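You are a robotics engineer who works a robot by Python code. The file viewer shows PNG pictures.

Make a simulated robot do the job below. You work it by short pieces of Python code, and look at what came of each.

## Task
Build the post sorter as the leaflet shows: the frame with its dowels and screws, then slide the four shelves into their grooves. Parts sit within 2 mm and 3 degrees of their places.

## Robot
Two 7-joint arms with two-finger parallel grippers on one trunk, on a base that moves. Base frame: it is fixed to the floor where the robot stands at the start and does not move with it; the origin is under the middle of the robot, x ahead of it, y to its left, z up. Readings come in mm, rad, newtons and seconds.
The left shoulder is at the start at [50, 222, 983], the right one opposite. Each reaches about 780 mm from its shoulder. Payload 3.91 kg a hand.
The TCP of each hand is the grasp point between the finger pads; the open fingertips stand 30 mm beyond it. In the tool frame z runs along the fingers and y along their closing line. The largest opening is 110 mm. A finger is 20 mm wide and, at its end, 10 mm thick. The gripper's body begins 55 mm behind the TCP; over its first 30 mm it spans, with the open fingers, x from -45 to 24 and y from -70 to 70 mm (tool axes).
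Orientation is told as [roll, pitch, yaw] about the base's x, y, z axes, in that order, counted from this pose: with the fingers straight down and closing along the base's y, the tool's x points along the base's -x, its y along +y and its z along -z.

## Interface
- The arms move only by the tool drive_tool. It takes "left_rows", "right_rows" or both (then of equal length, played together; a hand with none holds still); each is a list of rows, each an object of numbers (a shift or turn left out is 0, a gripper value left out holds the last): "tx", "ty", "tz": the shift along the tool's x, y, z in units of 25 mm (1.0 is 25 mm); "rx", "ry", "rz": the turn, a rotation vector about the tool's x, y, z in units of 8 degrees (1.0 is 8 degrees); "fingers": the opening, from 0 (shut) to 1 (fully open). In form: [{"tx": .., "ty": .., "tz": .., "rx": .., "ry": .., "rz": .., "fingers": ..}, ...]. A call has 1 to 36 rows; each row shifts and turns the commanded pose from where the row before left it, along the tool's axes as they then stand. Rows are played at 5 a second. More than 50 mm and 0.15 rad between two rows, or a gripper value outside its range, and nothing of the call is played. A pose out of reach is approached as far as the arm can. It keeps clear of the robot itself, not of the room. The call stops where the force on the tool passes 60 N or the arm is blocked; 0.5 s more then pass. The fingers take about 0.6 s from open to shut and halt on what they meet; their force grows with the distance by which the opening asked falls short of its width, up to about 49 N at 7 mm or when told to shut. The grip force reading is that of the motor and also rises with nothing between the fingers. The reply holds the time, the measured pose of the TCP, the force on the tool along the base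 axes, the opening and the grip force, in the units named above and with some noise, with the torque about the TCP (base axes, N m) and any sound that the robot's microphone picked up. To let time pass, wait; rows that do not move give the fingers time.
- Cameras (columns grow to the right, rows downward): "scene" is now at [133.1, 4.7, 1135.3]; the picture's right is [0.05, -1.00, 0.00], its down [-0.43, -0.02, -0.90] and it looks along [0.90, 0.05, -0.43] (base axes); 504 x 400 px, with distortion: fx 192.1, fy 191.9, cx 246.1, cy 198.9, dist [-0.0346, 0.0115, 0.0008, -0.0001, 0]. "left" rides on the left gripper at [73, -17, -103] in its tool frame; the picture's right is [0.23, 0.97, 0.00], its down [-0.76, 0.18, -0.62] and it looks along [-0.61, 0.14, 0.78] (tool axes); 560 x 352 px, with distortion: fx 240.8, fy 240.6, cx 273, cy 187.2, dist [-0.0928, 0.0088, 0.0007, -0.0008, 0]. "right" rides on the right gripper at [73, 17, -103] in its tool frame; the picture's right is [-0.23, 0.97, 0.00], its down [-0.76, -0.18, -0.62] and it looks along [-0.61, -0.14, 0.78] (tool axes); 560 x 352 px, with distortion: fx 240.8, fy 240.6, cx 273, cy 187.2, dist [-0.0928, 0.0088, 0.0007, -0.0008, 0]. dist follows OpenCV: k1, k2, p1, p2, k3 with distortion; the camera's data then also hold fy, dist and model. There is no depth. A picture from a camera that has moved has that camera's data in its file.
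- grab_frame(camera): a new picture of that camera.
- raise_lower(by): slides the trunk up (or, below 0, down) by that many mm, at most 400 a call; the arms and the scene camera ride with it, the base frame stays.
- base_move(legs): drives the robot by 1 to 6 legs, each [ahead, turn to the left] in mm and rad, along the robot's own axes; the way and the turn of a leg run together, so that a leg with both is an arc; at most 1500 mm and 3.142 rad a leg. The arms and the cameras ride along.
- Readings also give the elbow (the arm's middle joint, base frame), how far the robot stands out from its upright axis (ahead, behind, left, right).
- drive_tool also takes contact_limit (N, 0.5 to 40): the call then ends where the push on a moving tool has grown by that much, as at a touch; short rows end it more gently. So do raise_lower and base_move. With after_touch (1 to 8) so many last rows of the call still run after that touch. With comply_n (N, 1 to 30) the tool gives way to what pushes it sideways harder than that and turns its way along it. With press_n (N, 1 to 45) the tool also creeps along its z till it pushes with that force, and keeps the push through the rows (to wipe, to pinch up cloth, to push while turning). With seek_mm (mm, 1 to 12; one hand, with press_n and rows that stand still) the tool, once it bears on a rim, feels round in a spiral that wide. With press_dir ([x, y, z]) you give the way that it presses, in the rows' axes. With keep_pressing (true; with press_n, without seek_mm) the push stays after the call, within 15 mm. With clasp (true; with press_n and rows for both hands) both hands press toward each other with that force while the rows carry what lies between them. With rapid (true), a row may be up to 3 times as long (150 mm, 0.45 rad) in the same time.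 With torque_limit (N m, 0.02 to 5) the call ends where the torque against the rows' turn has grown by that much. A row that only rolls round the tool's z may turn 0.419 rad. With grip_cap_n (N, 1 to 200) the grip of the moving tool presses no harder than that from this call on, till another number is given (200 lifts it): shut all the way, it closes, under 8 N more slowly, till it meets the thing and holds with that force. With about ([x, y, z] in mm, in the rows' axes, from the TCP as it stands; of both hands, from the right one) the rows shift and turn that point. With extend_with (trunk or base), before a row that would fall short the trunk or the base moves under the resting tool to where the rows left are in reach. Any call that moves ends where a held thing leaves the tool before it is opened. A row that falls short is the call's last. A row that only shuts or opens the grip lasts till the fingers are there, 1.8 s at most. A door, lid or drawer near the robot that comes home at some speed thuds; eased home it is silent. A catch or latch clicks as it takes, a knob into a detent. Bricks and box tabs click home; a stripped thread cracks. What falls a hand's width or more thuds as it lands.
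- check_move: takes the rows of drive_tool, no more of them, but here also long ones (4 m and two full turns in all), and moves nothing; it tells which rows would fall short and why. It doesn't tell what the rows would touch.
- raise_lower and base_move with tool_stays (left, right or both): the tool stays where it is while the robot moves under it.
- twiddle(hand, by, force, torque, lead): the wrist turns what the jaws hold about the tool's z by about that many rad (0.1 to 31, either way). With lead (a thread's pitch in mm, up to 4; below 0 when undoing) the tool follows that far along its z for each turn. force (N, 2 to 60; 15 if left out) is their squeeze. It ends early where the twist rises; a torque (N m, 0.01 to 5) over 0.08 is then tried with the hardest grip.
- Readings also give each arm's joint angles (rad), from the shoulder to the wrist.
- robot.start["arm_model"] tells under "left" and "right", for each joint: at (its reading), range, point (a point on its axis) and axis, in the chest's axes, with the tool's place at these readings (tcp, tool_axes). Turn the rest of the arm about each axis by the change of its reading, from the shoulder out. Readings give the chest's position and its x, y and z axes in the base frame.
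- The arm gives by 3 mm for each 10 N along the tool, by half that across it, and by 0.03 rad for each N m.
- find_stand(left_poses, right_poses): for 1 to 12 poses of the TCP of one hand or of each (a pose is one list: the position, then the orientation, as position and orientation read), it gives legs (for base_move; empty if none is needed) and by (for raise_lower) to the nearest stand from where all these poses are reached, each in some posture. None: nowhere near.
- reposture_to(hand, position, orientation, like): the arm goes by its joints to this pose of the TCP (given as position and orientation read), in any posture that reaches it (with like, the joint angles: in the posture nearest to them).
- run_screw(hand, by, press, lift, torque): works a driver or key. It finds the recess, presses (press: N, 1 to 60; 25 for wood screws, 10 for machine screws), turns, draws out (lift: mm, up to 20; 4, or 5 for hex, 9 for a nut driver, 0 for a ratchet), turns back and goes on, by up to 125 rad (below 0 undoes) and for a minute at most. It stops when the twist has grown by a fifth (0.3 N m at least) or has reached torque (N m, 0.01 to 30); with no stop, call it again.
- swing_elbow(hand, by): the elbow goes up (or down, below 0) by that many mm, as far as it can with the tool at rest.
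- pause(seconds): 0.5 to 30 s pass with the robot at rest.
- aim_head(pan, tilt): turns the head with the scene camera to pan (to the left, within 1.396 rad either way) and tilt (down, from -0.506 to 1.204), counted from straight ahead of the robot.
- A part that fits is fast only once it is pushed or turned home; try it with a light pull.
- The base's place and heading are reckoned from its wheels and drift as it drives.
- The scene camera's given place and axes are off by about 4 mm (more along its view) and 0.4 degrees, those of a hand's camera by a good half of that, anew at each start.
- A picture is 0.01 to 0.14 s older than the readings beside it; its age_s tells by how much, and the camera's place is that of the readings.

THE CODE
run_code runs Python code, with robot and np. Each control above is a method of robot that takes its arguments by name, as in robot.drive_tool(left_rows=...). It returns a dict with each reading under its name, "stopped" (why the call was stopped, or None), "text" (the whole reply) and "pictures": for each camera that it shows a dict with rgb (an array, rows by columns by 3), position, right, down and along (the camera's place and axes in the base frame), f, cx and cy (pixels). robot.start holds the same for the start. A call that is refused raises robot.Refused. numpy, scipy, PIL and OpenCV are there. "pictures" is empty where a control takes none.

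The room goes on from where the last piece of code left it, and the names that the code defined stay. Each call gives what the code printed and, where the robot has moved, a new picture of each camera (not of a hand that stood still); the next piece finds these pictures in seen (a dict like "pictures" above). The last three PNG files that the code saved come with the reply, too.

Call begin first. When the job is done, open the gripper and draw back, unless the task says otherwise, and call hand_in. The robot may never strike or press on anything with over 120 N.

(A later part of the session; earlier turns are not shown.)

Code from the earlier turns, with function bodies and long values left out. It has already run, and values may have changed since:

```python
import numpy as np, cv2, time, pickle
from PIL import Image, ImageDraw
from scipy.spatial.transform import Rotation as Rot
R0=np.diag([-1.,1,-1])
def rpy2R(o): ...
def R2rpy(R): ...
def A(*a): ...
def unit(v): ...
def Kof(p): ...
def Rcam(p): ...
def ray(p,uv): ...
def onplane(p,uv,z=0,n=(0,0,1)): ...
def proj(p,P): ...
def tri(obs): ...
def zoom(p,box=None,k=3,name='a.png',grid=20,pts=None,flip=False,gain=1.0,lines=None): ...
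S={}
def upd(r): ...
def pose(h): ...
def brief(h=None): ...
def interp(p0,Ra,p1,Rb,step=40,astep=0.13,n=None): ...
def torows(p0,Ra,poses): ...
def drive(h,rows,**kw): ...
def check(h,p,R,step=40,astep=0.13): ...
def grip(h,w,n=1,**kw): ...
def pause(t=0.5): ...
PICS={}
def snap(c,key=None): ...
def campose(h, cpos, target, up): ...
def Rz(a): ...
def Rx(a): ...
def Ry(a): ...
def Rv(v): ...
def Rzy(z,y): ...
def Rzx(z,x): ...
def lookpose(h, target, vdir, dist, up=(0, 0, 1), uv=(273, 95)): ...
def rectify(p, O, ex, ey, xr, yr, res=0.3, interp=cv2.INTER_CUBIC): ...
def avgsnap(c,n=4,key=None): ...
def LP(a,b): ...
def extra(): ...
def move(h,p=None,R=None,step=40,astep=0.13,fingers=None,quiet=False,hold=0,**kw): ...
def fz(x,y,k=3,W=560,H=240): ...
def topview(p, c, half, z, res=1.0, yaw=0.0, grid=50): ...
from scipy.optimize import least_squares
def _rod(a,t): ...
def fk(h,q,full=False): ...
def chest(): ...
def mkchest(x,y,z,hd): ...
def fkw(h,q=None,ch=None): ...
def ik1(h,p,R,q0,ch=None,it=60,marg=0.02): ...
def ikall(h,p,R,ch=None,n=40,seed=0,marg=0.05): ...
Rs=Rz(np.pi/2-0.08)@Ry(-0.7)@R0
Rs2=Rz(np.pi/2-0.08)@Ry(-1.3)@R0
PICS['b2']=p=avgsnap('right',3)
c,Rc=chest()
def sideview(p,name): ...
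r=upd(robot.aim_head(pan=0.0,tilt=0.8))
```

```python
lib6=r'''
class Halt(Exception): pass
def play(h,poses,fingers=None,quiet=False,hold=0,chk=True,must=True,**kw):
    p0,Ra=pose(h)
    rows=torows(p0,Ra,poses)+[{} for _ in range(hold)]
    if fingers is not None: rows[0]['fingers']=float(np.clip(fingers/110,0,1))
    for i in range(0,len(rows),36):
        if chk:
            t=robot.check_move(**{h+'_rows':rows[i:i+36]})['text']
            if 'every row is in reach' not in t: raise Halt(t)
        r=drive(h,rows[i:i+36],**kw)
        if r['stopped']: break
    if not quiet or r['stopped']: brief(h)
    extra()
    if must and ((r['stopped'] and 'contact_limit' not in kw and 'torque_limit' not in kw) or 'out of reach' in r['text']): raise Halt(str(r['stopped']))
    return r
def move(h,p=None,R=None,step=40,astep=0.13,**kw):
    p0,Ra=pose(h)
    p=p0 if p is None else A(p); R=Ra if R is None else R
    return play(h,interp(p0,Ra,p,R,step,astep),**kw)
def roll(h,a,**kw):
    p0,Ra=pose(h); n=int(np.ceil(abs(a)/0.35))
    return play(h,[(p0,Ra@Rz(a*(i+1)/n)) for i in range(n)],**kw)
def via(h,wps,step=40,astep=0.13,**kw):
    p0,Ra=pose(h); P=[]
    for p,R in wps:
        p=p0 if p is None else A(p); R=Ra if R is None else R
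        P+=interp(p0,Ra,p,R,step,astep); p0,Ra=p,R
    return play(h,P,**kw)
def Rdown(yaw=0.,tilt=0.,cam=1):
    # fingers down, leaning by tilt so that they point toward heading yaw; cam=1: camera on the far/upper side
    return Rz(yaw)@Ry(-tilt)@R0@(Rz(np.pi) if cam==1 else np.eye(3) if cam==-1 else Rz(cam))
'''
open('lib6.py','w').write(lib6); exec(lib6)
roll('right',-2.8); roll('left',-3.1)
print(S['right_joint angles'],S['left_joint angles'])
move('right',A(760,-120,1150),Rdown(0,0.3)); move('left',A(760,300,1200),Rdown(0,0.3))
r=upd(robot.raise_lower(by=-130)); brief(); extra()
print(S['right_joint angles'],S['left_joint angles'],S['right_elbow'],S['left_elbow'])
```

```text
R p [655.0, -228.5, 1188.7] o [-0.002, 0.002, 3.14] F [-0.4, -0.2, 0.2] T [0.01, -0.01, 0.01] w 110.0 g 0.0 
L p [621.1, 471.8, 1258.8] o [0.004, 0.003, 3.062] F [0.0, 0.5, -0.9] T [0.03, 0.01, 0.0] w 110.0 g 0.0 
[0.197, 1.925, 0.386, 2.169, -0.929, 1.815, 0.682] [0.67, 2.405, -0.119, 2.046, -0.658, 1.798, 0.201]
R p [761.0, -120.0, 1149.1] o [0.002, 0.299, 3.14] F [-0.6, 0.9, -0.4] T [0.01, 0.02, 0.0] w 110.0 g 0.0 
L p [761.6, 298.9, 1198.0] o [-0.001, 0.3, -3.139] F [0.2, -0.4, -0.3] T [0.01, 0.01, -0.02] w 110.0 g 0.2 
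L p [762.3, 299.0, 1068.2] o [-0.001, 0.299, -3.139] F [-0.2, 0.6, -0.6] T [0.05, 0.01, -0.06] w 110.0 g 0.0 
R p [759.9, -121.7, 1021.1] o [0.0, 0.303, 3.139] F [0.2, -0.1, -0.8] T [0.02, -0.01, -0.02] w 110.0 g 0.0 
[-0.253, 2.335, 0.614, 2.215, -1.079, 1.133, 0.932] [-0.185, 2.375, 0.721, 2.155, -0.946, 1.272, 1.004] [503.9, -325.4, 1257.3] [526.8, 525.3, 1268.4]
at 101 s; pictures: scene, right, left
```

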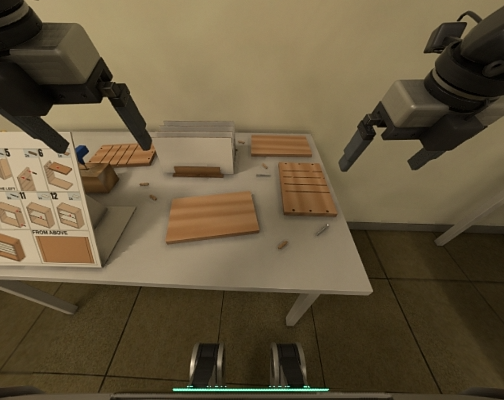

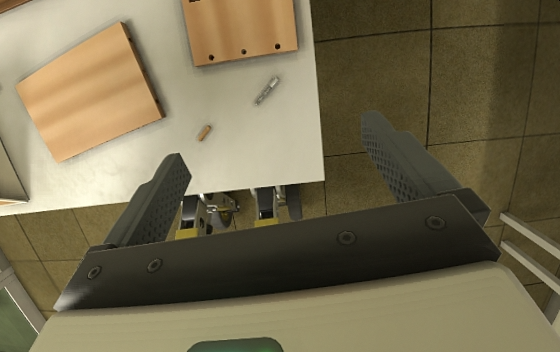

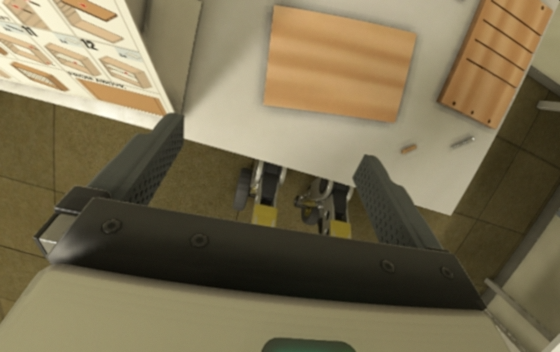

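```python
p=avgsnap('right',2); topview(p,(850,20),(220,300),765,0.5).save('a.png')
move('right',A(720,90,900),Rdown(0,0),fingers=0)
move('right',A(720,90,800))
r=move('right',A(720,90,765),step=2,contact_limit=4)
print(r['text'])
r=pause(0.6); brief('right')
```

```text
Traceback (most recent call last):
  File "code27", line 2, in <module>
    move('right',A(720,90,900),Rdown(0,0),fingers=0)
    ~~~~^^^^^^^^^^^^^^^^^^^^^^^^^^^^^^^^^^^^^^^^^^^^
Halt: right hand would fall short: row 5, 6, 7 (row 5: joint 1, 2 at its end (1 is at the shoulder); short by 17.0 mm and 0.017 rad; another posture of the arm reaches the last pose; with extend_with the robot looks for a place from which the rows are in reach)
at 101 s; pictures: scene, a.png
```

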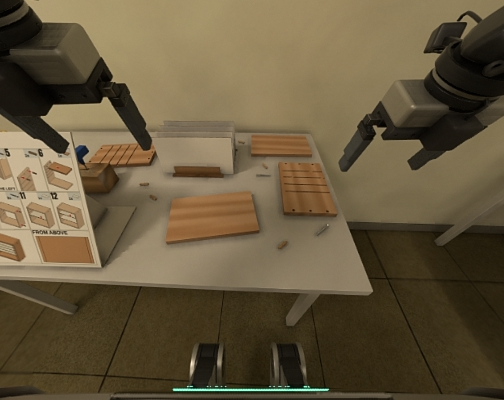

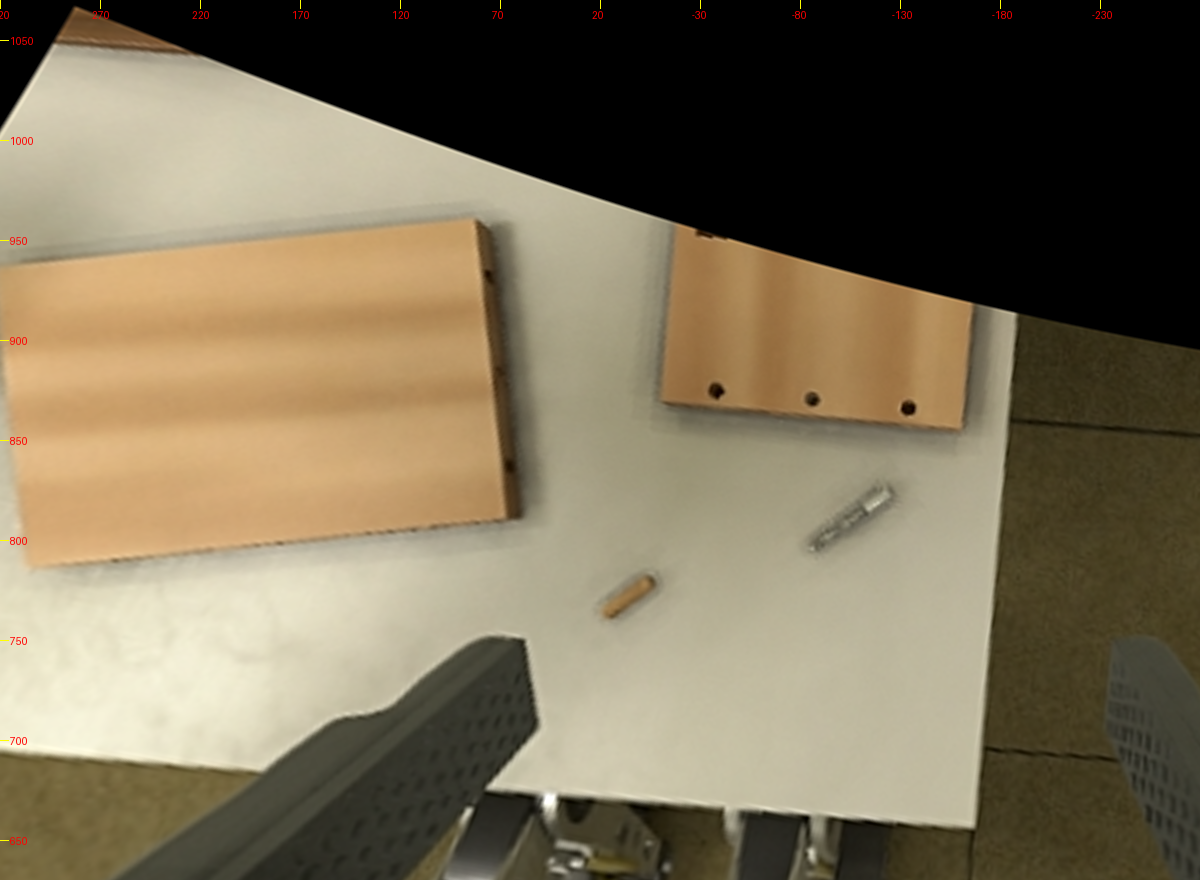

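```python
for h,p in(('right',A(780,-60,930)),('left',A(780,260,930))):
    for o in ikall(h,p,Rdown(0,0.2),n=60)[:8]: print(h,o)
```

```text
right (0.33779039387827003, array([ 1.868,  0.842, -1.673,  2.175, -1.532,  1.502,  1.288]), array([ 641.081, -330.308, 1115.181]))
right (0.33777997716653907, array([ 1.832,  0.844, -1.633,  2.175, -1.544,  1.526,  1.289]), array([ 642.535, -330.744, 1108.526]))
right (0.2827472851535209, array([ 2.4  ,  0.67 , -2.283,  2.176, -1.297,  1.074,  1.219]), array([ 611.735, -293.386, 1224.859]))
right (0.21157379378182384, array([ 2.459,  0.628, -2.354,  2.176,  1.888, -1.012, -1.945]), array([ 606.916, -283.418, 1239.162]))
right (0.18586451344511135, array([-0.914,  2.38 ,  1.062,  2.175, -1.394,  1.234,  1.258]), array([ 623.465, -313.677, 1185.809]))
right (0.13672524234259376, array([ 1.355,  0.774, -1.095,  2.176,  1.424, -1.87 , -1.874]), array([ 659.302, -317.616, 1015.491]))
right (0.13534213951247187, array([-1.017,  2.345,  1.179,  2.176, -1.438,  1.316,  1.272]), array([ 629.172, -321.091, 1164.685]))
right (0.10914764968141899, array([-0.764,  2.456,  0.886,  2.175, -1.312,  1.097,  1.225]), array([ 613.462, -296.777, 1219.45 ]))
left (0.28055891342292494, array([ 1.838,  0.884, -1.628,  2.233, -1.542,  1.548,  1.389]), array([ 670.752,  539.671, 1107.621]))
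left (0.2805543570622899, array([ 1.851,  0.883, -1.642,  2.233, -1.539,  1.541,  1.388]), array([ 670.258,  539.6  , 1109.782]))
left (0.230604189943461, array([ 2.462,  0.685, -2.335,  2.233, -1.293,  1.061,  1.312]), array([ 633.252,  500.812, 1232.505]))
left (0.22068642498707458, array([-0.88 ,  2.345,  1.04 ,  2.232, -1.399,  1.248,  1.358]), array([ 649.133,  523.96 , 1187.29 ]))
left (0.2112525684632045, array([ 2.478,  0.672, -2.354,  2.233,  1.86 , -1.044, -1.836]), array([ 631.747,  497.985, 1236.565]))
left (0.1604359585573505, array([-0.758,  2.405,  0.9  ,  2.232, -1.34 ,  1.14 ,  1.334]), array([ 640.182,  511.874, 1213.869]))
left (0.1585706499157007, array([ 1.399,  0.828, -1.14 ,  2.233,  1.461, -1.849, -1.765]), array([ 685.993,  528.503, 1026.333]))
left (0.13043159963264328, array([-0.711,  2.435,  0.844,  2.232, -1.313,  1.094,  1.321]), array([ 636.132,  505.574, 1224.954]))
at 101 s; pictures: none, as the robot has not moved
```

```python
def repost(h,p,R,like):
    r=upd(robot.reposture_to(hand=h,position=[float(v) for v in p],orientation=[float(v) for v in R2rpy(R)],like=[float(v) for v in like])); brief(h); extra(); print(S[h+'_joint angles'],S[h+'_elbow']); return r
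QN=[1.85,0.84,-1.65,2.1,-1.53,1.5,1.29]
repost('right',A(800,-120,1030),Rdown(0,0.35),QN)
move('left',A(780,260,1150),Rdown(0,0.5))
repost('left',A(790,260,1150),Rdown(0,0.5),QN)
```

```text
R p [800.6, -118.5, 1030.3] o [0.0, 0.348, -3.14] F [0.2, 1.0, 0.0] T [-0.03, 0.0, -0.03] w 110.0 g 0.0 
[1.97, 1.0, -1.471, 2.091, -1.47, 1.669, 1.056] [597.5, -361.9, 1124.6]
L p [781.1, 263.0, 1149.0] o [-0.002, 0.498, 3.135] F [-0.2, -0.5, 0.0] T [-0.01, -0.02, 0.02] w 110.0 g 0.1 
Traceback (most recent call last):
  File "code29", line 7, in <module>
    repost('left',A(790,260,1150),Rdown(0,0.5),QN)
    ~~~~~~^^^^^^^^^^^^^^^^^^^^^^^^^^^^^^^^^^^^^^^^
  File "code29", line 3, in repost
    r=upd(robot.reposture_to(hand=h,position=[float(v) for v in p],orientation=[float(v) for v in R2rpy(R)],like=[float(v) for v in like])); brief(h); extra(); print(S[h+'_joint angles'],S[h+'_elbow']); return r
          ~~~~~~~~~~~~~~~~~~^^^^^^^^^^^^^^^^^^^^^^^^^^^^^^^^^^^^^^^^^^^^^^^^^^^^^^^^^^^^^^^^^^^^^^^^^^^^^^^^^^^^^^^^^^^^^^^^^^^^^^^^^^^^^^
Refused: it found no way there; nothing moved
at 107 s; pictures: scene, right, left
```

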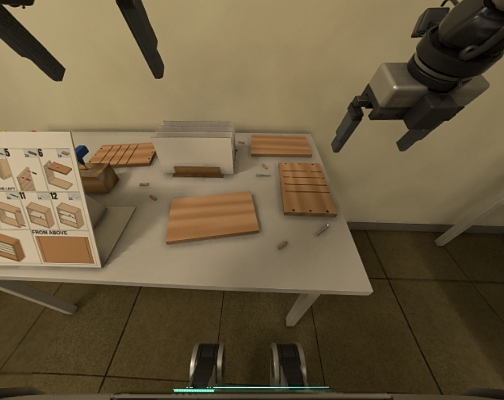

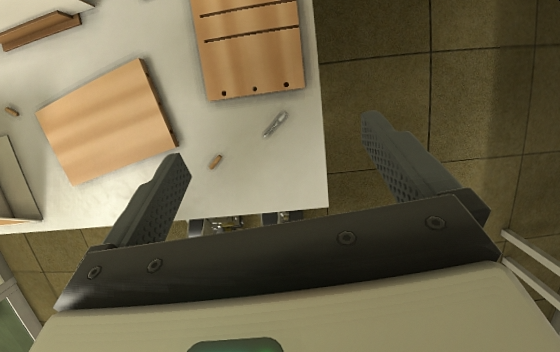

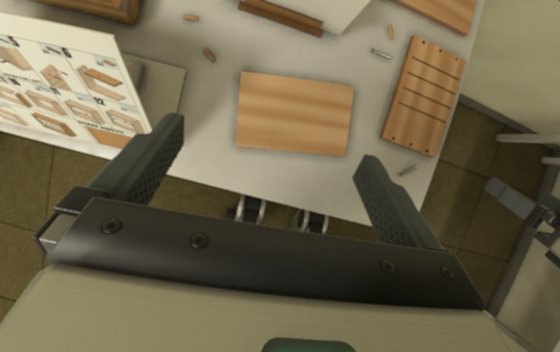

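```python
r=upd(robot.raise_lower(by=130))
move('left',A(780,320,1150),Rdown(0,0.3))
print(S['left_joint angles'])
repost('left',A(820,320,1160),Rdown(0,0.35),[1.97, 1.0, -1.471, 2.091, -1.47, 1.669, 1.056])
move('left',A(760,270,1200),Rdown(0,0.5))
r=upd(robot.raise_lower(by=-130)); brief(); print(S['left_joint angles'],S['left_elbow'])
```

```text
L p [778.9, 324.5, 1153.2] o [-0.003, 0.304, -3.138] F [-1.2, 0.1, 0.9] T [-0.01, -0.02, -0.01] w 110.0 g 0.1 
[-0.347, 2.227, 0.757, 2.208, -1.166, 1.286, 1.054]
L p [819.3, 320.1, 1160.5] o [-0.002, 0.352, 3.144] F [0.7, 0.3, -0.3] T [0.01, -0.03, 0.0] w 110.0 g 0.1 
[2.019, 1.021, -1.529, 2.086, -1.473, 1.669, 1.11] [627.2, 565.1, 1261.0]
L p [761.7, 268.8, 1202.0] o [0.005, 0.497, -3.138] F [0.4, -0.6, 0.6] T [-0.04, 0.02, 0.02] w 110.0 g 0.1 
L p [761.9, 268.3, 1072.3] o [0.004, 0.497, -3.14] F [-0.2, -0.3, 0.7] T [-0.01, 0.02, -0.03] w 110.0 g 0.0 
R p [800.3, -120.7, 1031.0] o [-0.002, 0.348, -3.14] F [1.1, -0.2, -0.4] T [-0.03, -0.01, -0.02] w 110.0 g 0.0 
[2.168, 0.913, -1.435, 2.267, -1.386, 1.714, 1.408] [634.6, 544.7, 1166.5]
at 118 s; pictures: scene, left
```

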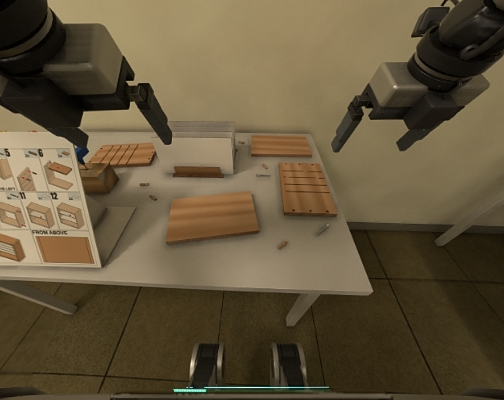

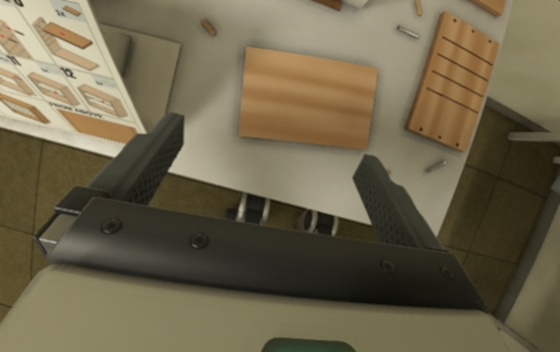

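```python
move('right',A(745,70,900),Rdown(0,0),fingers=0)
move('right',A(745,70,800))
r=move('right',A(745,70,765),step=2,contact_limit=4)
print(r['text'])
r=pause(0.6); brief('right')
```

```text
R p [744.1, 66.9, 899.6] o [0.003, 0.005, 3.138] F [-1.4, -1.0, -0.2] T [0.01, -0.02, -0.02] w 0.0 g 37.9 
R p [741.6, 70.8, 798.5] o [0.003, 0.003, 3.138] F [0.4, -0.3, 0.1] T [-0.01, -0.04, 0.04] w 0.0 g 37.7 
R p [746.3, 74.3, 779.9] o [0.001, 0.003, 3.138] F [0.7, -0.4, 1.2] T [0.03, -0.03, -0.01] w 0.0 g 37.6 STOP: stopped in row 11 (right hand): the force on the tool changed by as much as was asked; the commanded pose now lies on the row's line, as far along as the tool got
  >> stopped in row 11 (right hand): the force on the tool changed by as much as was asked; the commanded pose now lies on the row's line, as far along as the tool got
t: 123.6
left_position: [761.3, 269.9, 1070.4]
left_orientation: [0.004, 0.495, -3.138]
left_ft_force: [-0.1, -0.5, -1.2]
left_torque: [0.01, 0.0, -0.02]
left_grip_width: 110.0
left_grip_force: 0.0
left_joint angles: [2.166, 0.913, -1.435, 2.267, -1.388, 1.712, 1.41]
left_elbow: [636.4, 546.1, 1166.6]
right_position: [746.3, 74.3, 779.9]
right_orientation: [0.001, 0.003, 3.138]
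right_ft_force: [0.7, -0.4, 1.2]
right_torque: [0.03, -0.03, -0.01]
right_grip_width: 0.0
right_grip_force: 37.6
right_joint angles: [1.531, 0.337, -1.819, 1.936, -1.703, 1.342, 1.58]
right_elbow: [727.0, -204.3, 1040.5]
right joints allow a turn about the tool's z of: [1.396, -4.538]
trunk travel left (down, up): [-296.0, 186.0]
robot x, y, heading: [403.9, 112.7, -0.038]
stands out: [445.0, 293.0, 507.0, 361.0]
chest position: [404.2, 109.4, 1055.2]
chest axes: [[0.9991, -0.0422, 0.0], [0.0422, 0.9991, 0.0], [0.0, 0.0, 1.0]]
head pan, tilt: [0.002, 0.798]
stopped in row 11 (right hand): the force on the tool changed by as much as was asked; the commanded pose now lies on the row's line, as far along as the tool got
R p [746.3, 74.3, 779.9] o [0.001, 0.003, 3.138] F [-0.5, -0.3, 0.6] T [0.03, 0.02, 0.0] w 0.0 g 38.2
at 124 s; pictures: scene, right
```

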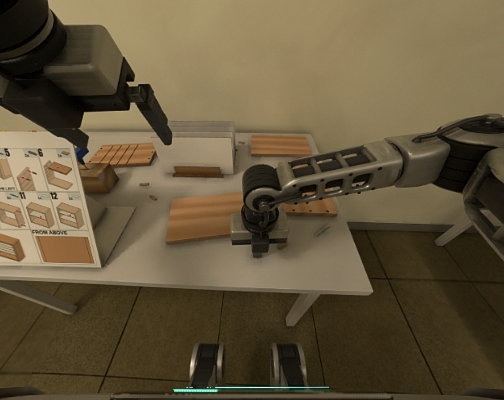

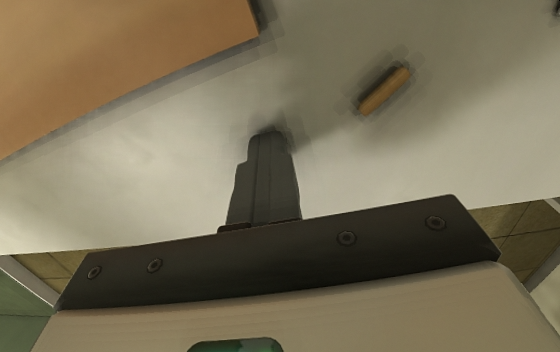

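```python
def show(h): print(S['t'],S[h+'_position'],S[h+'_orientation'],S['chest position'])
show('right')
for rows in ([{'tz':-1.6}]*3,[{'ty':1.6}]*3,[{'tx':1.6}]*2,[{'tx':-1.6}]*2,[{'ty':-1.6}]*3,[{'ty':0.04}],[{'ty':0.02}],[{'ty':-0.06}]):
    drive('right',rows); print(rows[0],len(rows)); show('right')
    for i in range(2): pause(0.5); show('right')
```

```text
124.2 [746.3, 74.3, 779.9] [0.001, 0.003, 3.138] [404.2, 109.4, 1055.3]
{'tz': -1.6} 3
125.3 [748.8, 75.7, 900.0] [0.001, 0.003, 3.138] [404.3, 109.3, 1055.3]
125.8 [748.5, 76.1, 899.7] [0.001, 0.003, 3.138] [404.2, 109.4, 1055.3]
126.3 [748.5, 76.1, 899.5] [0.001, 0.003, 3.138] [404.2, 109.4, 1055.3]
{'ty': 1.6} 3
127.3 [749.4, -45.4, 898.4] [-0.003, 0.003, 3.139] [403.3, 111.9, 1050.8]
127.8 [749.5, -45.7, 898.0] [-0.001, 0.003, 3.137] [403.3, 111.7, 1050.8]
128.3 [749.6, -45.6, 898.0] [-0.001, 0.003, 3.137] [403.3, 111.7, 1050.8]
{'tx': 1.6} 2
129.1 [827.7, -43.7, 899.3] [0.001, -0.001, 3.138] [403.2, 111.6, 1050.8]
129.6 [828.1, -43.3, 899.4] [0.0, 0.004, 3.139] [403.3, 111.7, 1050.8]
130.1 [828.0, -43.4, 899.5] [0.0, 0.004, 3.139] [403.3, 111.7, 1050.8]
{'tx': -1.6} 2
130.9 [744.6, -44.0, 902.1] [0.001, 0.008, 3.137] [404.6, 111.2, 1056.2]
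131.4 [744.8, -43.8, 902.2] [0.0, 0.005, 3.139] [404.5, 111.2, 1056.2]
131.9 [744.8, -43.8, 902.1] [0.0, 0.005, 3.139] [404.5, 111.2, 1056.2]
{'ty': -1.6} 3
132.9 [746.1, 76.3, 901.9] [0.003, 0.002, 3.137] [402.9, 110.9, 1053.3]
133.4 [746.1, 76.0, 901.9] [0.001, 0.004, 3.138] [403.0, 111.2, 1053.3]
133.9 [746.0, 75.9, 901.8] [0.001, 0.004, 3.138] [403.0, 111.2, 1053.3]
{'ty': 0.04} 1
134.2 [747.3, 75.5, 901.3] [0.001, 0.004, 3.138] [403.0, 111.1, 1053.3]
134.7 [747.3, 75.5, 901.3] [0.001, 0.004, 3.138] [403.0, 111.2, 1053.3]
135.2 [747.3, 75.6, 901.3] [0.001, 0.004, 3.138] [403.0, 111.2, 1053.3]
{'ty': 0.02} 1
135.6 [747.2, 74.6, 902.2] [0.001, 0.004, 3.138] [403.0, 111.1, 1053.3]
136.1 [747.2, 74.6, 902.3] [0.001, 0.004, 3.138] [403.0, 111.2, 1053.3]
136.6 [747.2, 74.6, 902.2] [0.001, 0.004, 3.138] [403.0, 111.2, 1053.3]
{'ty': -0.06} 1
137.1 [748.8, 73.1, 902.0] [0.001, 0.004, 3.138] [403.0, 111.2, 1053.3]
137.6 [748.7, 73.1, 902.0] [0.001, 0.004, 3.138] [403.0, 111.2, 1053.3]
138.1 [748.7, 73.1, 902.0] [0.001, 0.004, 3.138] [403.0, 111.2, 1053.3]
at 138 s; pictures: scene, right
```

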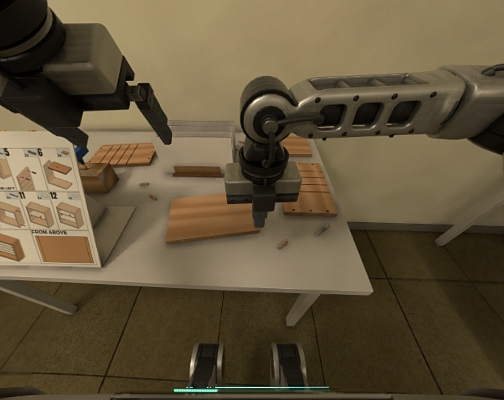

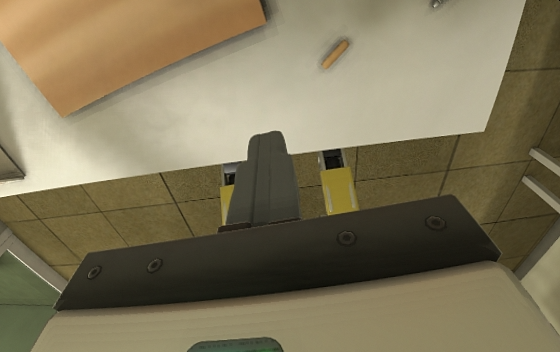

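```python
move('right',A(780,40,830),Rdown(0,0.1))
pause(0.5)
p0=avgsnap('right',3)
def gray(im): return cv2.cvtColor(im,cv2.COLOR_RGB2GRAY).astype(np.float32)
zoom(p0,k=2)
recs=[]
seq=[[{}],[{}],[{'ty':0.04}],[{'ty':-0.04}],[{},{},{}],[{'ty':0.04},{},{}],[{'ty':-0.04},{},{}],[{'tx':0.02}],[{'tx':-0.02}],[{'tz':0.02}],[{'tz':-0.02}],[{'ty':0.4},{'ty':-0.4},{},{}],[{'ty':0.4},{'ty':-0.4},{},{}]]
def shift(pa,pb,c,half=25,z=754,nominal=None):
    a=gray(rectify(pa,A(c[0],c[1],z),(1,0,0),(0,1,0),(-half,half),(-half,half),0.25))
    b=gray(rectify(pb,A(c[0],c[1],z),(1,0,0),(0,1,0),(-half,half),(-half,half),0.25))
    W=np.eye(2,3,dtype=np.float32)
    cc,W=cv2.findTransformECC(a,b,W,cv2.MOTION_TRANSLATION,(3,100,1e-6),None,5); return W[:,2]*0.25
for rows in seq:
    drive('right',rows); pause(0.5); p=avgsnap('right',2)
    q=dict(p0); q['rgb']=p['rgb']
    print(rows[0],len(rows),'read',A(S['right_position'])-A(p0['S']['right_position']),S['right_orientation'],'cam',p['position']-p0['position'],'img motion',-shift(p0,q,(772,6)),'resid',shift(p0,p,(772,6)))
```

```text
R p [781.0, 42.1, 828.9] o [-0.002, 0.097, -3.141] F [-0.9, -0.6, -0.5] T [0.01, -0.02, -0.01] w 0.0 g 38.1 
{} 1 read [0.  0.1 0.2] [-0.002, 0.099, -3.141] cam [0.  0.1 0.2] img motion [-0.069  0.09 ] resid [ 0.03  -0.011]
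{} 1 read [0.  0.1 0.2] [-0.002, 0.099, -3.141] cam [0.  0.2 0.2] img motion [-0.08   0.102] resid [0.046 0.063]
{'ty': 0.04} 1 read [-1.3 -1.2  0.3] [-0.002, 0.099, -3.141] cam [-0.2 -1.1 -0.1] img motion [-0.196 -1.879] resid [0.173 0.931]
{'ty': -0.04} 1 read [-1.7 -1.1  0.7] [-0.002, 0.099, -3.141] cam [ 0.1 -0.6  2.4] img motion [-0.192 -0.779] resid [-0.668 -0.184]
{} 3 read [-1.6 -1.3  0.7] [-0.002, 0.099, -3.141] cam [ 0.2 -0.8  2.5] img motion [-0.126 -0.859] resid [-0.662 -0.272]
{'ty': 0.04} 3 read [-1.  -0.1  0.9] [-0.002, 0.099, -3.141] cam [-1.1 -2.6  1.3] img motion [-0.171 -1.945] resid [-1.387 -0.665]
{'ty': -0.04} 3 read [-0.7 -2.7 -1.2] [-0.002, 0.099, -3.141] cam [-1.2 -2.5 -0.8] img motion [ 0.197 -1.823] resid [-1.262 -0.363]
{'tx': 0.02} 1 read [-1.1 -1.4  0.9] [-0.002, 0.099, -3.141] cam [ 0.9 -1.9 -0.4] img motion [ 1.255 -0.987] resid [-0.277 -1.062]
{'tx': -0.02} 1 read [-1.  -2.1 -0.8] [-0.002, 0.099, -3.141] cam [-0.7 -3.3 -0.3] img motion [-0.091 -2.413] resid [-0.317 -1.075]
{'tz': 0.02} 1 read [-2.8 -2.7 -0.4] [-0.002, 0.099, -3.141] cam [-1.7 -1.8 -0.1] img motion [-1.062 -2.384] resid [-0.731  0.509]
{'tz': -0.02} 1 read [-2.8 -0.9  0.6] [-0.002, 0.099, -3.141] cam [-1.1 -1.7 -0.3] img motion [ 0.078 -1.383] resid [-1.033 -0.174]
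{'ty': 0.4} 4 read [-2.3 -1.   0.7] [-0.002, 0.099, -3.141] cam [-1.8 -1.1  1. ] img motion [-1.414 -1.907] resid [-0.672  0.854]
{'ty': 0.4} 4 read [-2.2  1.4 -0.8] [-0.002, 0.099, -3.141] cam [-1.1 -0.1 -0.5] img motion [-0.404  0.051] resid [-0.401 -0.188]
at 154 s; pictures: scene, right, a.png
```

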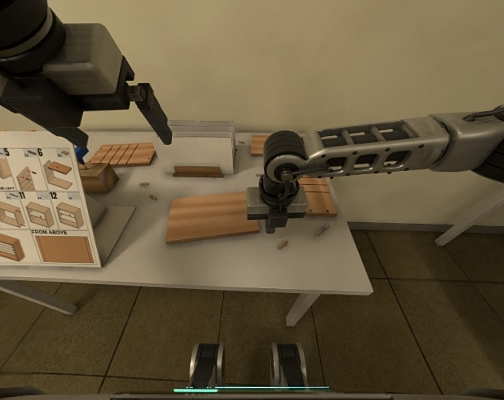

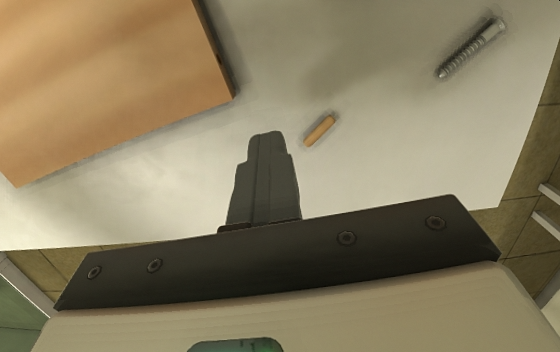

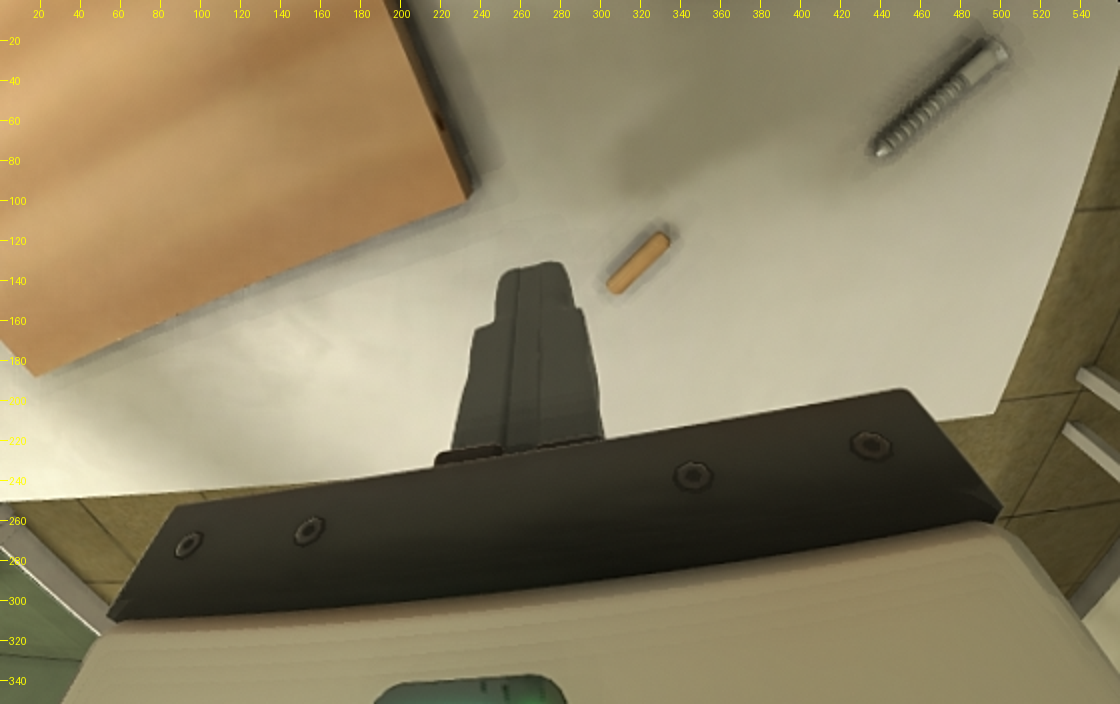

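```python
lib7=r'''
CMD={}
def meas(h): return A(S[h+'_position']), rpy2R(S[h+'_orientation'])
def sync(h=None):
    for q in ([h] if h else ['left','right']):
        p,R=meas(q); CMD[q]=[p,R,1]
def pose(h): return CMD[h][0].copy(),CMD[h][1].copy()
def applyrows(p,R,rows,about=None):
    for r in rows:
        t=A(r.get('tx',0),r.get('ty',0),r.get('tz',0))*25; w=np.radians(A(r.get('rx',0),r.get('ry',0),r.get('rz',0))*8)
        p=p+R@t; R=R@Rv(w)
    return p,R
ERR=[]
FILT=[True]
def _after(h,rows,r,kw):
    if r['stopped'] or 'out of reach' in r['text'] or any(k in kw for k in('press_n','comply_n','about','extend_with')):
        sync(h); return
    p,R=applyrows(CMD[h][0],CMD[h][1],rows); n=CMD[h][2]
    moved=any(abs(v)>1e-9 for q in rows for k,v in q.items() if k!='fingers')
    pm,Rm=meas(h)
    if moved and FILT[0] and np.linalg.norm(S[h+'_ft_force'])<2.5:
        ERR.append((h,pm-p,Rot.from_matrix(Rm@R.T).as_rotvec(),dict(kw)))
        g=max(1/(n+1),0.1); 
        if np.linalg.norm(pm-p)>6: print('!! cmd off',pm-p); g=0.8; n=0
        p=p+g*(pm-p); R=Rv(g*Rot.from_matrix(Rm@R.T).as_rotvec())@R; n+=1
    CMD[h]=[p,R,n]
def drive(h,rows,**kw):
    r=upd(robot.drive_tool(**{h+'_rows':rows},**kw)); _after(h,rows,r,kw); return r
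def drive2(lrows,rrows,**kw):
    r=upd(robot.drive_tool(left_rows=lrows,right_rows=rrows,**kw)); _after('left',lrows,r,kw); _after('right',rrows,r,kw); return r
def lift(by,**kw):
    r=upd(robot.raise_lower(by=by,**kw)); 
    if r['stopped']: print('STOP',r['stopped'])
    extra(); pause(0.5); sync(); print('chest',S['chest position']); return r
def base(legs,**kw):
    r=upd(robot.base_move(legs=[[float(a),float(b)] for a,b in legs],**kw))
    if r['stopped']: print('STOP',r['stopped'])
    extra(); pause(0.5); sync(); print('base',S['robot x, y, heading'],'chest',S['chest position']); return r
def repost(h,p,R,like):
    r=upd(robot.reposture_to(hand=h,position=[float(v) for v in p],orientation=[float(v) for v in R2rpy(R)],like=[float(v) for v in like])); brief(h); extra(); sync(h); print(S[h+'_joint angles'],S[h+'_elbow']); return r
def gray(im): return cv2.cvtColor(im,cv2.COLOR_RGB2GRAY).astype(np.float32)
def rawsnap(c,n=2):
    pause(0.5); p=avgsnap(c,n); p['h']=c
    if c!='scene': p['cmd']=pose(c); p['meas']=meas(c)
    return p
'''
open('lib7.py','w').write(lib7); exec(lib7)
pause(); sync()
move('right',A(800,0,900),Rdown(0,0.1),fingers=110)
HB=A([[875,-38,765],[871,-86,765],[867,-134,765]])
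cal={'right':[],'left':[]}
def calviews(h,views,T):
    for (az,el,d,upaz,uv) in views:
        vd=A(np.cos(az)*np.sin(el),np.sin(az)*np.sin(el),-np.cos(el))
        pp,RR=lookpose(h,T,vd,d,up=(np.cos(upaz),np.sin(upaz),0),uv=uv)
        tips=min((pp+RR@A(sx*10,sy*65,30))[2] for sx in(-1,1) for sy in(-1,1))
        if tips<795: print('low',tips); continue
        try: move(h,pp,RR,quiet=True)
        except Halt as e: print('skip',az,el,upaz,str(e)[:110]); continue
        cal[h].append(rawsnap(h,2))
pi=np.pi
calviews('right',[(0,0,200,pi,(273,70)),(0,.4,220,pi,(273,60)),(pi,.3,220,pi,(273,110)),(pi/2,.4,230,pi,(220,60)),(-pi/2,.4,230,pi,(330,50)),(0,0,320,pi,(273,110)),
  (0,0,210,pi*.7,(273,70)),(0,.3,220,pi*.45,(273,70)),(pi/2,.3,230,pi*.45,(273,50)),(0,.3,220,pi*.25,(273,70)),(0,.3,300,pi*.6,(200,50)),(0,0.2,220,pi,(273,70)),(0,0,210,pi*1.25,(273,70)),(0,.3,220,pi*1.45,(273,70)),(-pi/2,.3,230,pi*1.45,(273,70)),(0,.3,260,pi*1.1,(400,40)),(0,.3,260,pi,(130,70))],HB[1])
print(len(cal['right'])); print(np.array([e[1] for e in ERR]),np.array([e[2] for e in ERR]))
def patches(ps,T,half=(70,20),res=0.25):
    return np.vstack([rectify(p,T,(0,-1,0),(-1,0,0),(-half[0],half[0]),(-half[1],half[1]),res) for p in ps])
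P=patches(cal['right'],HB[1],res=0.4); n=len(P)//2
Image.fromarray(np.hstack([P[:n],P[n:2*n]])).save('a.png')
```

```text
R p [801.1, -0.8, 902.1] o [0.0, 0.1, -3.139] F [-0.5, 0.1, -0.2] T [-0.02, 0.04, 0.0] w 110.0 g 0.1 
skip 0 0.3 0.7853981633974483 right hand would fall short: row 6 (row 6: joint 6, 7 at its end (1 is at the shoulder); short by 2.0 mm and 0
16
[[ 1.1   -0.8    2.1  ]
 [-2.218 -2.715 -4.374]
 [-0.042 -1.315  2.534]
 [ 0.73  -0.115  0.861]
 [-0.28  -0.245  0.875]
 [-0.016 -0.474  3.557]
 [ 1.239  0.285  0.963]
 [ 0.517  1.167 -0.974]
 [ 0.412 -1.323 -0.987]
 [-1.245  1.272  2.307]
 [ 0.201  0.479 -1.536]
 [ 1.567 -0.015 -0.129]
 [ 0.748 -0.332  0.426]
 [-0.432 -1.377 -1.846]
 [ 1.922 -0.672 -2.129]
 [ 0.526  1.76   1.512]
 [ 0.807 -0.344  0.416]] [[ 0.     0.     0.003]
 [-0.     0.     0.001]
 [-0.006 -0.001 -0.006]
 [-0.001  0.007  0.003]
 [-0.003 -0.007  0.005]
 [ 0.001  0.001 -0.004]
 [-0.001  0.002  0.   ]
 [-0.001  0.002 -0.002]
 [-0.002  0.002  0.001]
 [ 0.003 -0.002 -0.001]
 [ 0.001 -0.003 -0.   ]
 [-0.001 -0.004  0.004]
 [ 0.004  0.005 -0.   ]
 [-0.002  0.001  0.001]
 [-0.001  0.001 -0.002]
 [ 0.004 -0.002 -0.   ]
 [-0.002  0.001  0.   ]]
at 189 s; pictures: scene, right, a.png
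```

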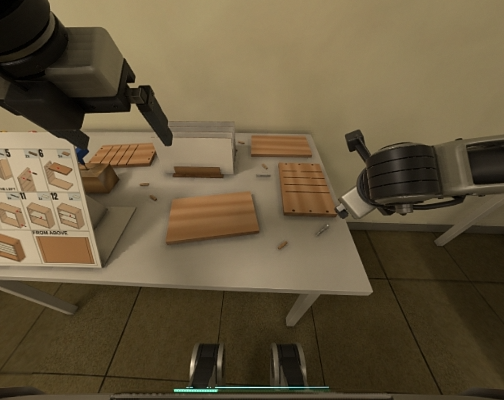

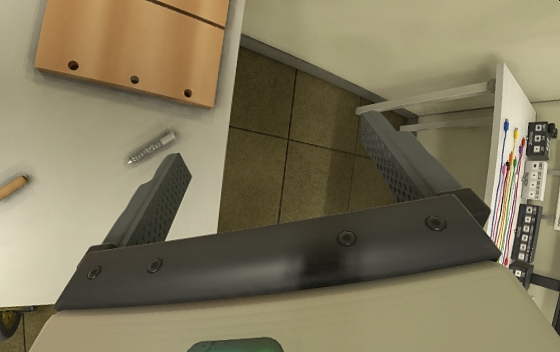

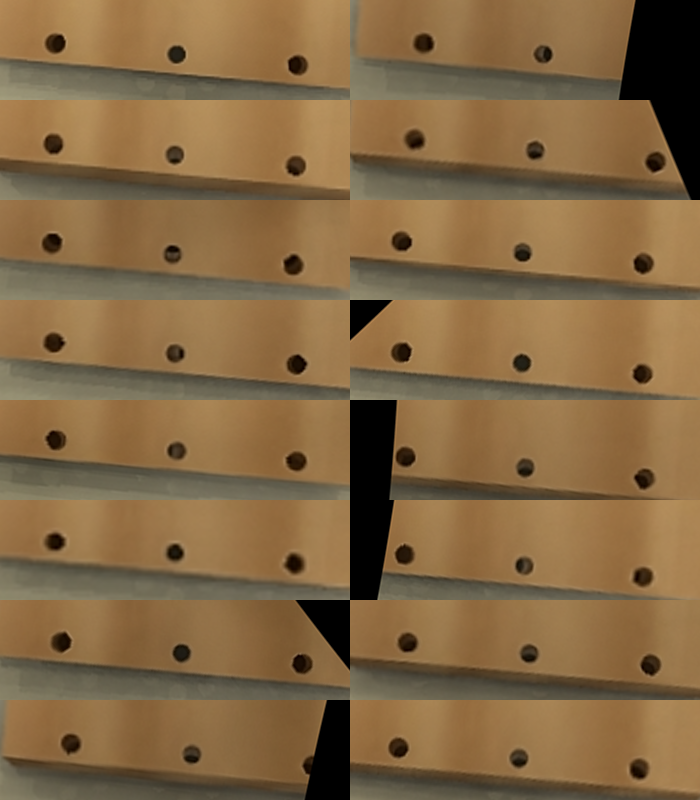

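```python
lib8=r'''
from scipy import ndimage as ndi
def findhole(p,c,rad=4.0,n=(0,0,1),search=7,res=0.2,ret_score=False):
    n=unit(n); e1=unit(np.cross(n,(0,1,0)) if abs(n[1])<.9 else np.cross(n,(1,0,0))); e2=np.cross(n,e1)
    H=search+rad+4
    im=rectify(p,c,e1,e2,(-H,H+1e-6),(-H,H+1e-6),res).astype(np.float32)
    if (im.sum(2)==0).mean()>0.25: return None
    g=im[...,0]; bg=np.median(g[g>0]); g=np.where(g==0,bg,g); g=np.clip(g/bg,0.62,0.95)
    k=int((rad+2.2)/res); yy,xx=np.mgrid[-k:k+1,-k:k+1]*res; r=np.hypot(xx,yy)
    inn=((r<rad)&(r>rad-2)).astype(np.float32); out=((r>=rad)&(r<rad+2)).astype(np.float32)
    K=cv2.GaussianBlur(out/out.sum()-inn/inn.sum(),(0,0),1.5)
    sc=cv2.filter2D(g,-1,K,borderType=cv2.BORDER_REPLICATE)
    m=int((H-search)/res); sc[:m]=0; sc[-m:]=0; sc[:,:m]=0; sc[:,-m:]=0
    i,j=np.unravel_index(sc.argmax(),sc.shape)
    dj=0.5*(sc[i,j-1]-sc[i,j+1])/(sc[i,j-1]-2*sc[i,j]+sc[i,j+1]); di=0.5*(sc[i-1,j]-sc[i+1,j])/(sc[i-1,j]-2*sc[i,j]+sc[i+1,j])
    X=A(c)+e1*(-H+(j+dj)*res)+e2*(-H+(i+di)*res)
    if ret_score: return X,sc[i,j]
    return X if sc[i,j]>0.1 else None
'''
open('lib8.py','w').write(lib8); exec(lib8)
def nominal(h,ps):
    T=np.array([p['meas'][1].T@(p['position']-p['meas'][0]) for p in ps]); M=Rot.from_matrix([p['meas'][1].T@Rcam(p) for p in ps])
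    print('t',T.mean(0),T.std(0),'rot sd',(M*M.mean().inv()).as_rotvec().std(0)); return T.mean(0),M.mean().as_matrix()
def calibrate(h,ps,H0,rads,t0):
    _,M0=nominal(h,ps); obs=[]
    for i,p in enumerate(ps):
        for j in range(len(H0)):
            X=findhole(p,H0[j],rads[j])
            if X is not None:
                uv=proj(p,X)
                if 8<uv[0]<552 and uv[1]>8: obs.append((i,j,uv))
    N=len(ps); nh=len(H0)
    def cam(x,i):
        p=ps[i]; R=Rcam(p)@M0.T; P=(p['meas'][0]+p['position']-R@t0)/2
        e=x[6+3*nh+3*i:9+3*nh+3*i]; Rc=R@Rv(x[3:6])@M0; q=dict(p)
        q['position']=P+e+R@(t0+x[:3]); q['right'],q['down'],q['along']=Rc.T; return q
    def res(x):
        cs=[cam(x,i) for i in range(N)]; Hh=H0+x[6:6+3*nh].reshape(-1,3)
        return np.r_[np.concatenate([(proj(cs[i],Hh[j])-uv)/0.25 for i,j,uv in obs]),x[6+3*nh:]/0.5,x[:3]/2.5,x[3:6]/0.005,(Hh[:,2]-Hh[:,2].mean())/0.05]
    o=least_squares(res,np.zeros(6+3*nh+3*N),loss='soft_l1'); sd=np.sqrt(np.diag(np.linalg.inv(o.jac.T@o.jac)))
    x=o.x; print('n',len(obs),'dt',x[:3],sd[:3],'dr',x[3:6]*1000,sd[3:6]*1000); print(H0+x[6:6+3*nh].reshape(-1,3),sd[6:9]); print('pix rms',np.std(o.fun[:2*len(obs)])*.25,'pos rms',x[6+3*nh:].reshape(-1,3).std(0))
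    return dict(t0=t0,M0=M0,dt=x[:3],dr=x[3:6]),H0+x[6:6+3*nh].reshape(-1,3)
CAL={}
CAL['right'],HBr=calibrate('right',cal['right'],HB,[4,3.6,4],A(73,17,-103))
move('right',A(760,-260,1020),Rdown(0,0.4))
move('left',A(800,120,1000),Rdown(-0.5,0.4))
calviews('left',[(0,0,200,pi*.85,(273,70)),(0,.4,220,pi*.9,(273,60)),(-pi/2,.5,230,pi*.8,(330,50)),(-pi/4,.3,320,pi*.8,(273,110)),(pi,.3,220,pi*.8,(273,110)),(pi/2,.2,230,pi*.8,(220,60)),
  (0,0,210,pi*.6,(273,70)),(0,.3,220,pi*.4,(273,70)),(-pi/2,.4,230,pi*.4,(273,50)),(0,.3,300,pi*.6,(200,50)),(0,0.2,220,pi,(273,70)),(0,0,210,pi*1.25,(273,70)),(0,.3,220,pi*1.45,(273,70)),(-pi/2,.4,230,pi*1.45,(273,70)),(-pi/4,.4,230,pi*1.65,(273,70)),(-pi/4,.4,230,pi*1.25,(273,70)),(0,.3,260,pi*.9,(400,40)),(0,.3,260,pi*.8,(150,50))],HB[1])
CAL['left'],HBl=calibrate('left',cal['left'],HB,[4,3.6,4],A(73,-17,-103))
P=patches(cal['left'],HB[1],res=0.4); n=len(P)//2
Image.fromarray(np.hstack([P[:n],P[n:2*n]])).save('a.png')
```

```text
t [  73.023   17.307 -102.382] [0.596 0.739 0.994] rot sd [0.001 0.001 0.002]
n 43 dt [-3.179  2.236  2.28 ] [0.679 0.631 0.843] dr [-0.355 -3.192  0.806] [2.517 2.791 2.416]
[[ 871.147  -40.856  764.321]
 [ 866.785  -88.782  764.317]
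 [ 862.468 -136.552  764.312]] [0.257 0.261 0.631]
pix rms 0.08083872657946256 pos rms [0.317 0.454 0.125]
R p [762.0, -261.2, 1022.6] o [0.001, 0.4, -3.14] F [-0.3, 0.4, 0.0] T [-0.01, -0.01, 0.01] w 110.0 g 0.0 
L p [800.2, 120.9, 998.8] o [0.0, 0.401, 2.639] F [1.0, 0.0, 0.0] T [0.02, 0.01, 0.03] w 110.0 g 0.0 
skip 0 0 3.9269908169872414 left hand would fall short: row 2, 3, 4, 5, 6, 7 (row 2: joint 2 at its end (1 is at the shoulder); short by 3
skip 0 0.3 4.5553093477052 left hand would fall short: row 3, 4, 5, 6, 7, 8, 9, 10, 11 (row 3: joint 2 at its end (1 is at the shoulder);
skip -0.7853981633974483 0.4 5.183627878423159 left hand would fall short: row 5 (row 5: joint 2, 7 at its end (1 is at the shoulder); short by 2.0 mm and 0.
t [  72.713  -16.548 -103.162] [0.964 0.828 0.649] rot sd [0.001 0.001 0.001]
n 42 dt [-1.588 -1.53   2.285] [0.634 0.632 0.838] dr [-1.757 -1.25  -2.684] [2.647 2.578 2.787]
[[ 870.346  -40.798  765.827]
 [ 866.072  -88.39   765.842]
 [ 861.778 -135.857  765.837]] [0.282 0.301 0.662]
pix rms 0.0774969712745907 pos rms [0.287 0.36  0.194]
at 224 s; pictures: scene, right, left, a.png
```

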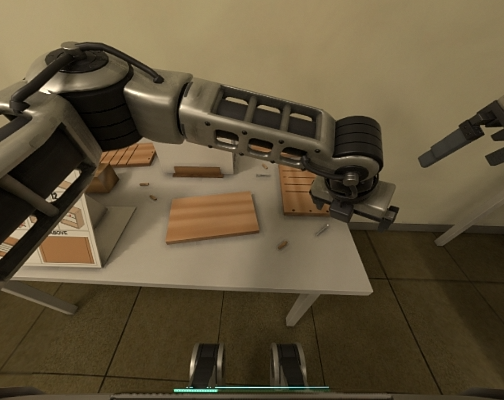

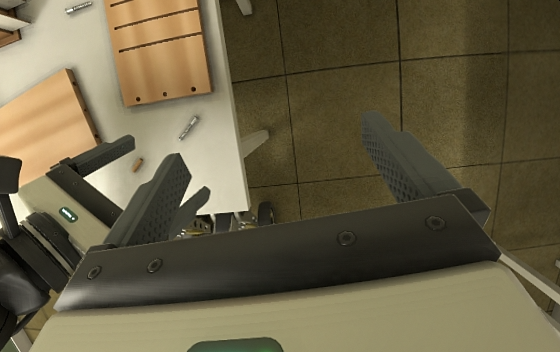

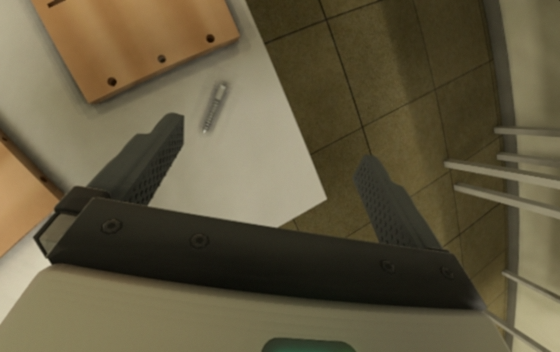

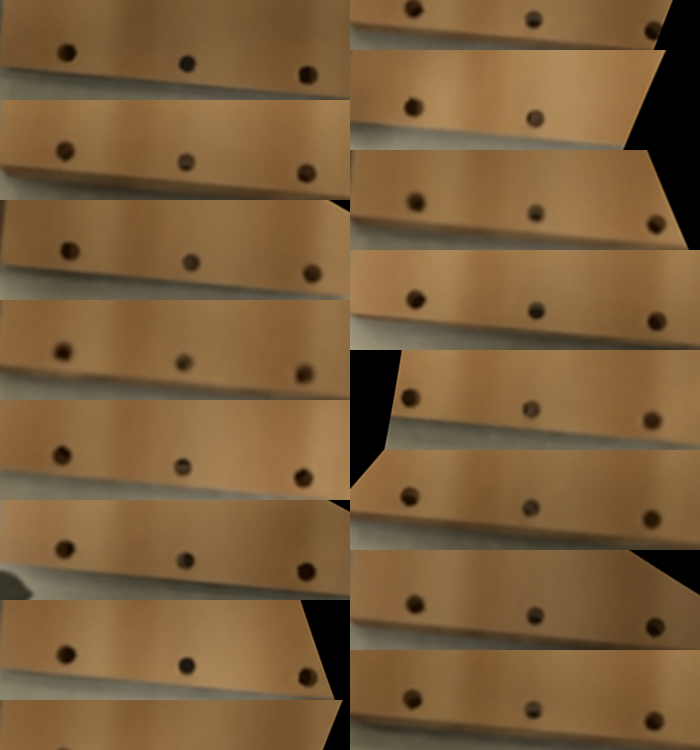

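```python
move('left',A(780,250,1000),Rdown(-0.3,0.4))
def jointcal():
    ps=cal['right']+cal['left']; obs=[]; H0=(HBr+HBl)/2; H0[:,2]=765
    far=H0+unit(np.cross(H0[0]-H0[2],(0,0,1)))*225
    H0=np.r_[H0,far]; rads=[4,3.6,4]*2
    for i,p in enumerate(ps):
        for j in range(6):
            uv=proj(p,H0[j])
            if not(10<uv[0]<550 and 10<uv[1]<(105 if j>2 else 190)): continue
            X=findhole(p,H0[j],rads[j],search=9)
            if X is not None: obs.append((i,j,proj(p,X)))
    print(np.bincount([o[1] for o in obs]))
    N=len(ps)
    def cam(x,i):
        p=ps[i]; c=CAL[p['h']]; o=0 if p['h']=='right' else 6; M0,t0=c['M0'],c['t0']
        R=Rcam(p)@M0.T; P=(p['meas'][0]+p['position']-R@t0)/2
        e=x[30+3*i:33+3*i]; Rc=R@Rv(x[o+3:o+6])@M0; q=dict(p)
        q['position']=P+e+R@(t0+x[o:o+3]); q['right'],q['down'],q['along']=Rc.T; return q
    def res(x):
        cs=[cam(x,i) for i in range(N)]; Hh=H0+x[12:30].reshape(-1,3)
        return np.r_[np.concatenate([(proj(cs[i],Hh[j])-uv)/0.15 for i,j,uv in obs]),x[30:]/0.5,x[:3]/2.5,x[3:6]/0.005,x[6:9]/2.5,x[9:12]/0.005,(Hh[:,2]-Hh[0,2])/0.03,(Hh[0,2]-765)/0.4,(np.linalg.norm(Hh[0]-Hh[2])-96)/.05,x[21:30]/5]
    o=least_squares(res,np.zeros(30+3*N),loss='soft_l1'); sd=np.sqrt(np.diag(np.linalg.inv(o.jac.T@o.jac))); x=o.x
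    for h,k in(('right',0),('left',6)):
        CAL[h]['dt']=x[k:k+3]; CAL[h]['dr']=x[k+3:k+6]; print(h,x[k:k+3],sd[k:k+3],x[k+3:k+6]*1000,sd[k+3:k+6]*1000)
    print(H0+x[12:30].reshape(-1,3)); print(np.std(o.fun[:2*len(obs)])*.15, x[30:].reshape(-1,3).std(0))
jointcal()
lib9=r'''
def toolcam(p,h=None):
    c=CAL[h or p['h']]; q=dict(p); q['position']=c['t0']+c['dt']; q['right'],q['down'],q['along']=(Rv(c['dr'])@c['M0']).T; return q
def setpose(p,P,R):
    c=CAL[p['h']]; q=dict(p); q['position']=P+R@(c['t0']+c['dt']); q['right'],q['down'],q['along']=(R@Rv(c['dr'])@c['M0']).T; q['P']=P; q['R']=R; return q
def fix(p):
    c=CAL[p['h']]; R=Rcam(p)@c['M0'].T; P=(p['meas'][0]+p['position']-R@c['t0'])/2
    R=Rv(0.5*Rot.from_matrix(p['meas'][1]@R.T).as_rotvec())@R
    return setpose(p,P,R)
def look(h,n=3,key=None):
    p=rawsnap(h,n)
    if h!='scene': p=fix(p)
    if key: PICS[key]=p
    return p
def boxlines(c,R,half):
    L=[]
    for a in range(3):
        for s1 in(-1,1):
            for s2 in(-1,1):
                v=np.zeros(3); v[(a+1)%3]=s1; v[(a+2)%3]=s2; pts=[]
                for t in np.linspace(-1,1,9): v[a]=t; pts.append(A(c)+R@(v*half))
                L.append(np.array(pts))
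    return L
'''
open('lib9.py','w').write(lib9); exec(lib9)
pickle.dump(CAL,open('cal.pkl','wb'))
ims=[]
for h in('right','left'):
    p=toolcam(cal[h][0]); L=[]
    for sy in(-1,1): L+=[proj(p,l) for l in boxlines(A(0,sy*60,15),np.eye(3),A(10,5,15))]
    ims.append(np.array(zoom(p,(100,80,460,230),k=4,lines=L,name=None,gain=1.6)))
Image.fromarray(np.vstack(ims)).save('a.png')
```

```text
L p [777.8, 251.2, 1004.6] o [0.003, 0.402, 2.835] F [-1.3, 0.3, 0.4] T [0.01, 0.01, -0.01] w 110.0 g 0.0 
[29 31 26  2  5  4]
right [-2.821  1.39   1.835] [0.398 0.313 0.376] [-3.667 -5.037 -0.469] [0.986 1.476 1.662]
left [-1.193 -1.325  2.095] [0.457 0.365 0.381] [-0.658 -1.532 -2.594] [1.217 1.717 1.603]
[[ 870.788  -40.861  764.901]
 [ 866.458  -88.704  764.907]
 [ 862.131 -136.462  764.897]
 [1095.112  -61.271  764.901]
 [1090.77  -109.029  764.903]
 [1086.42  -156.752  764.901]]
0.060663326536967765 [0.426 0.485 0.321]
at 227 s; pictures: scene, left, a.png
```

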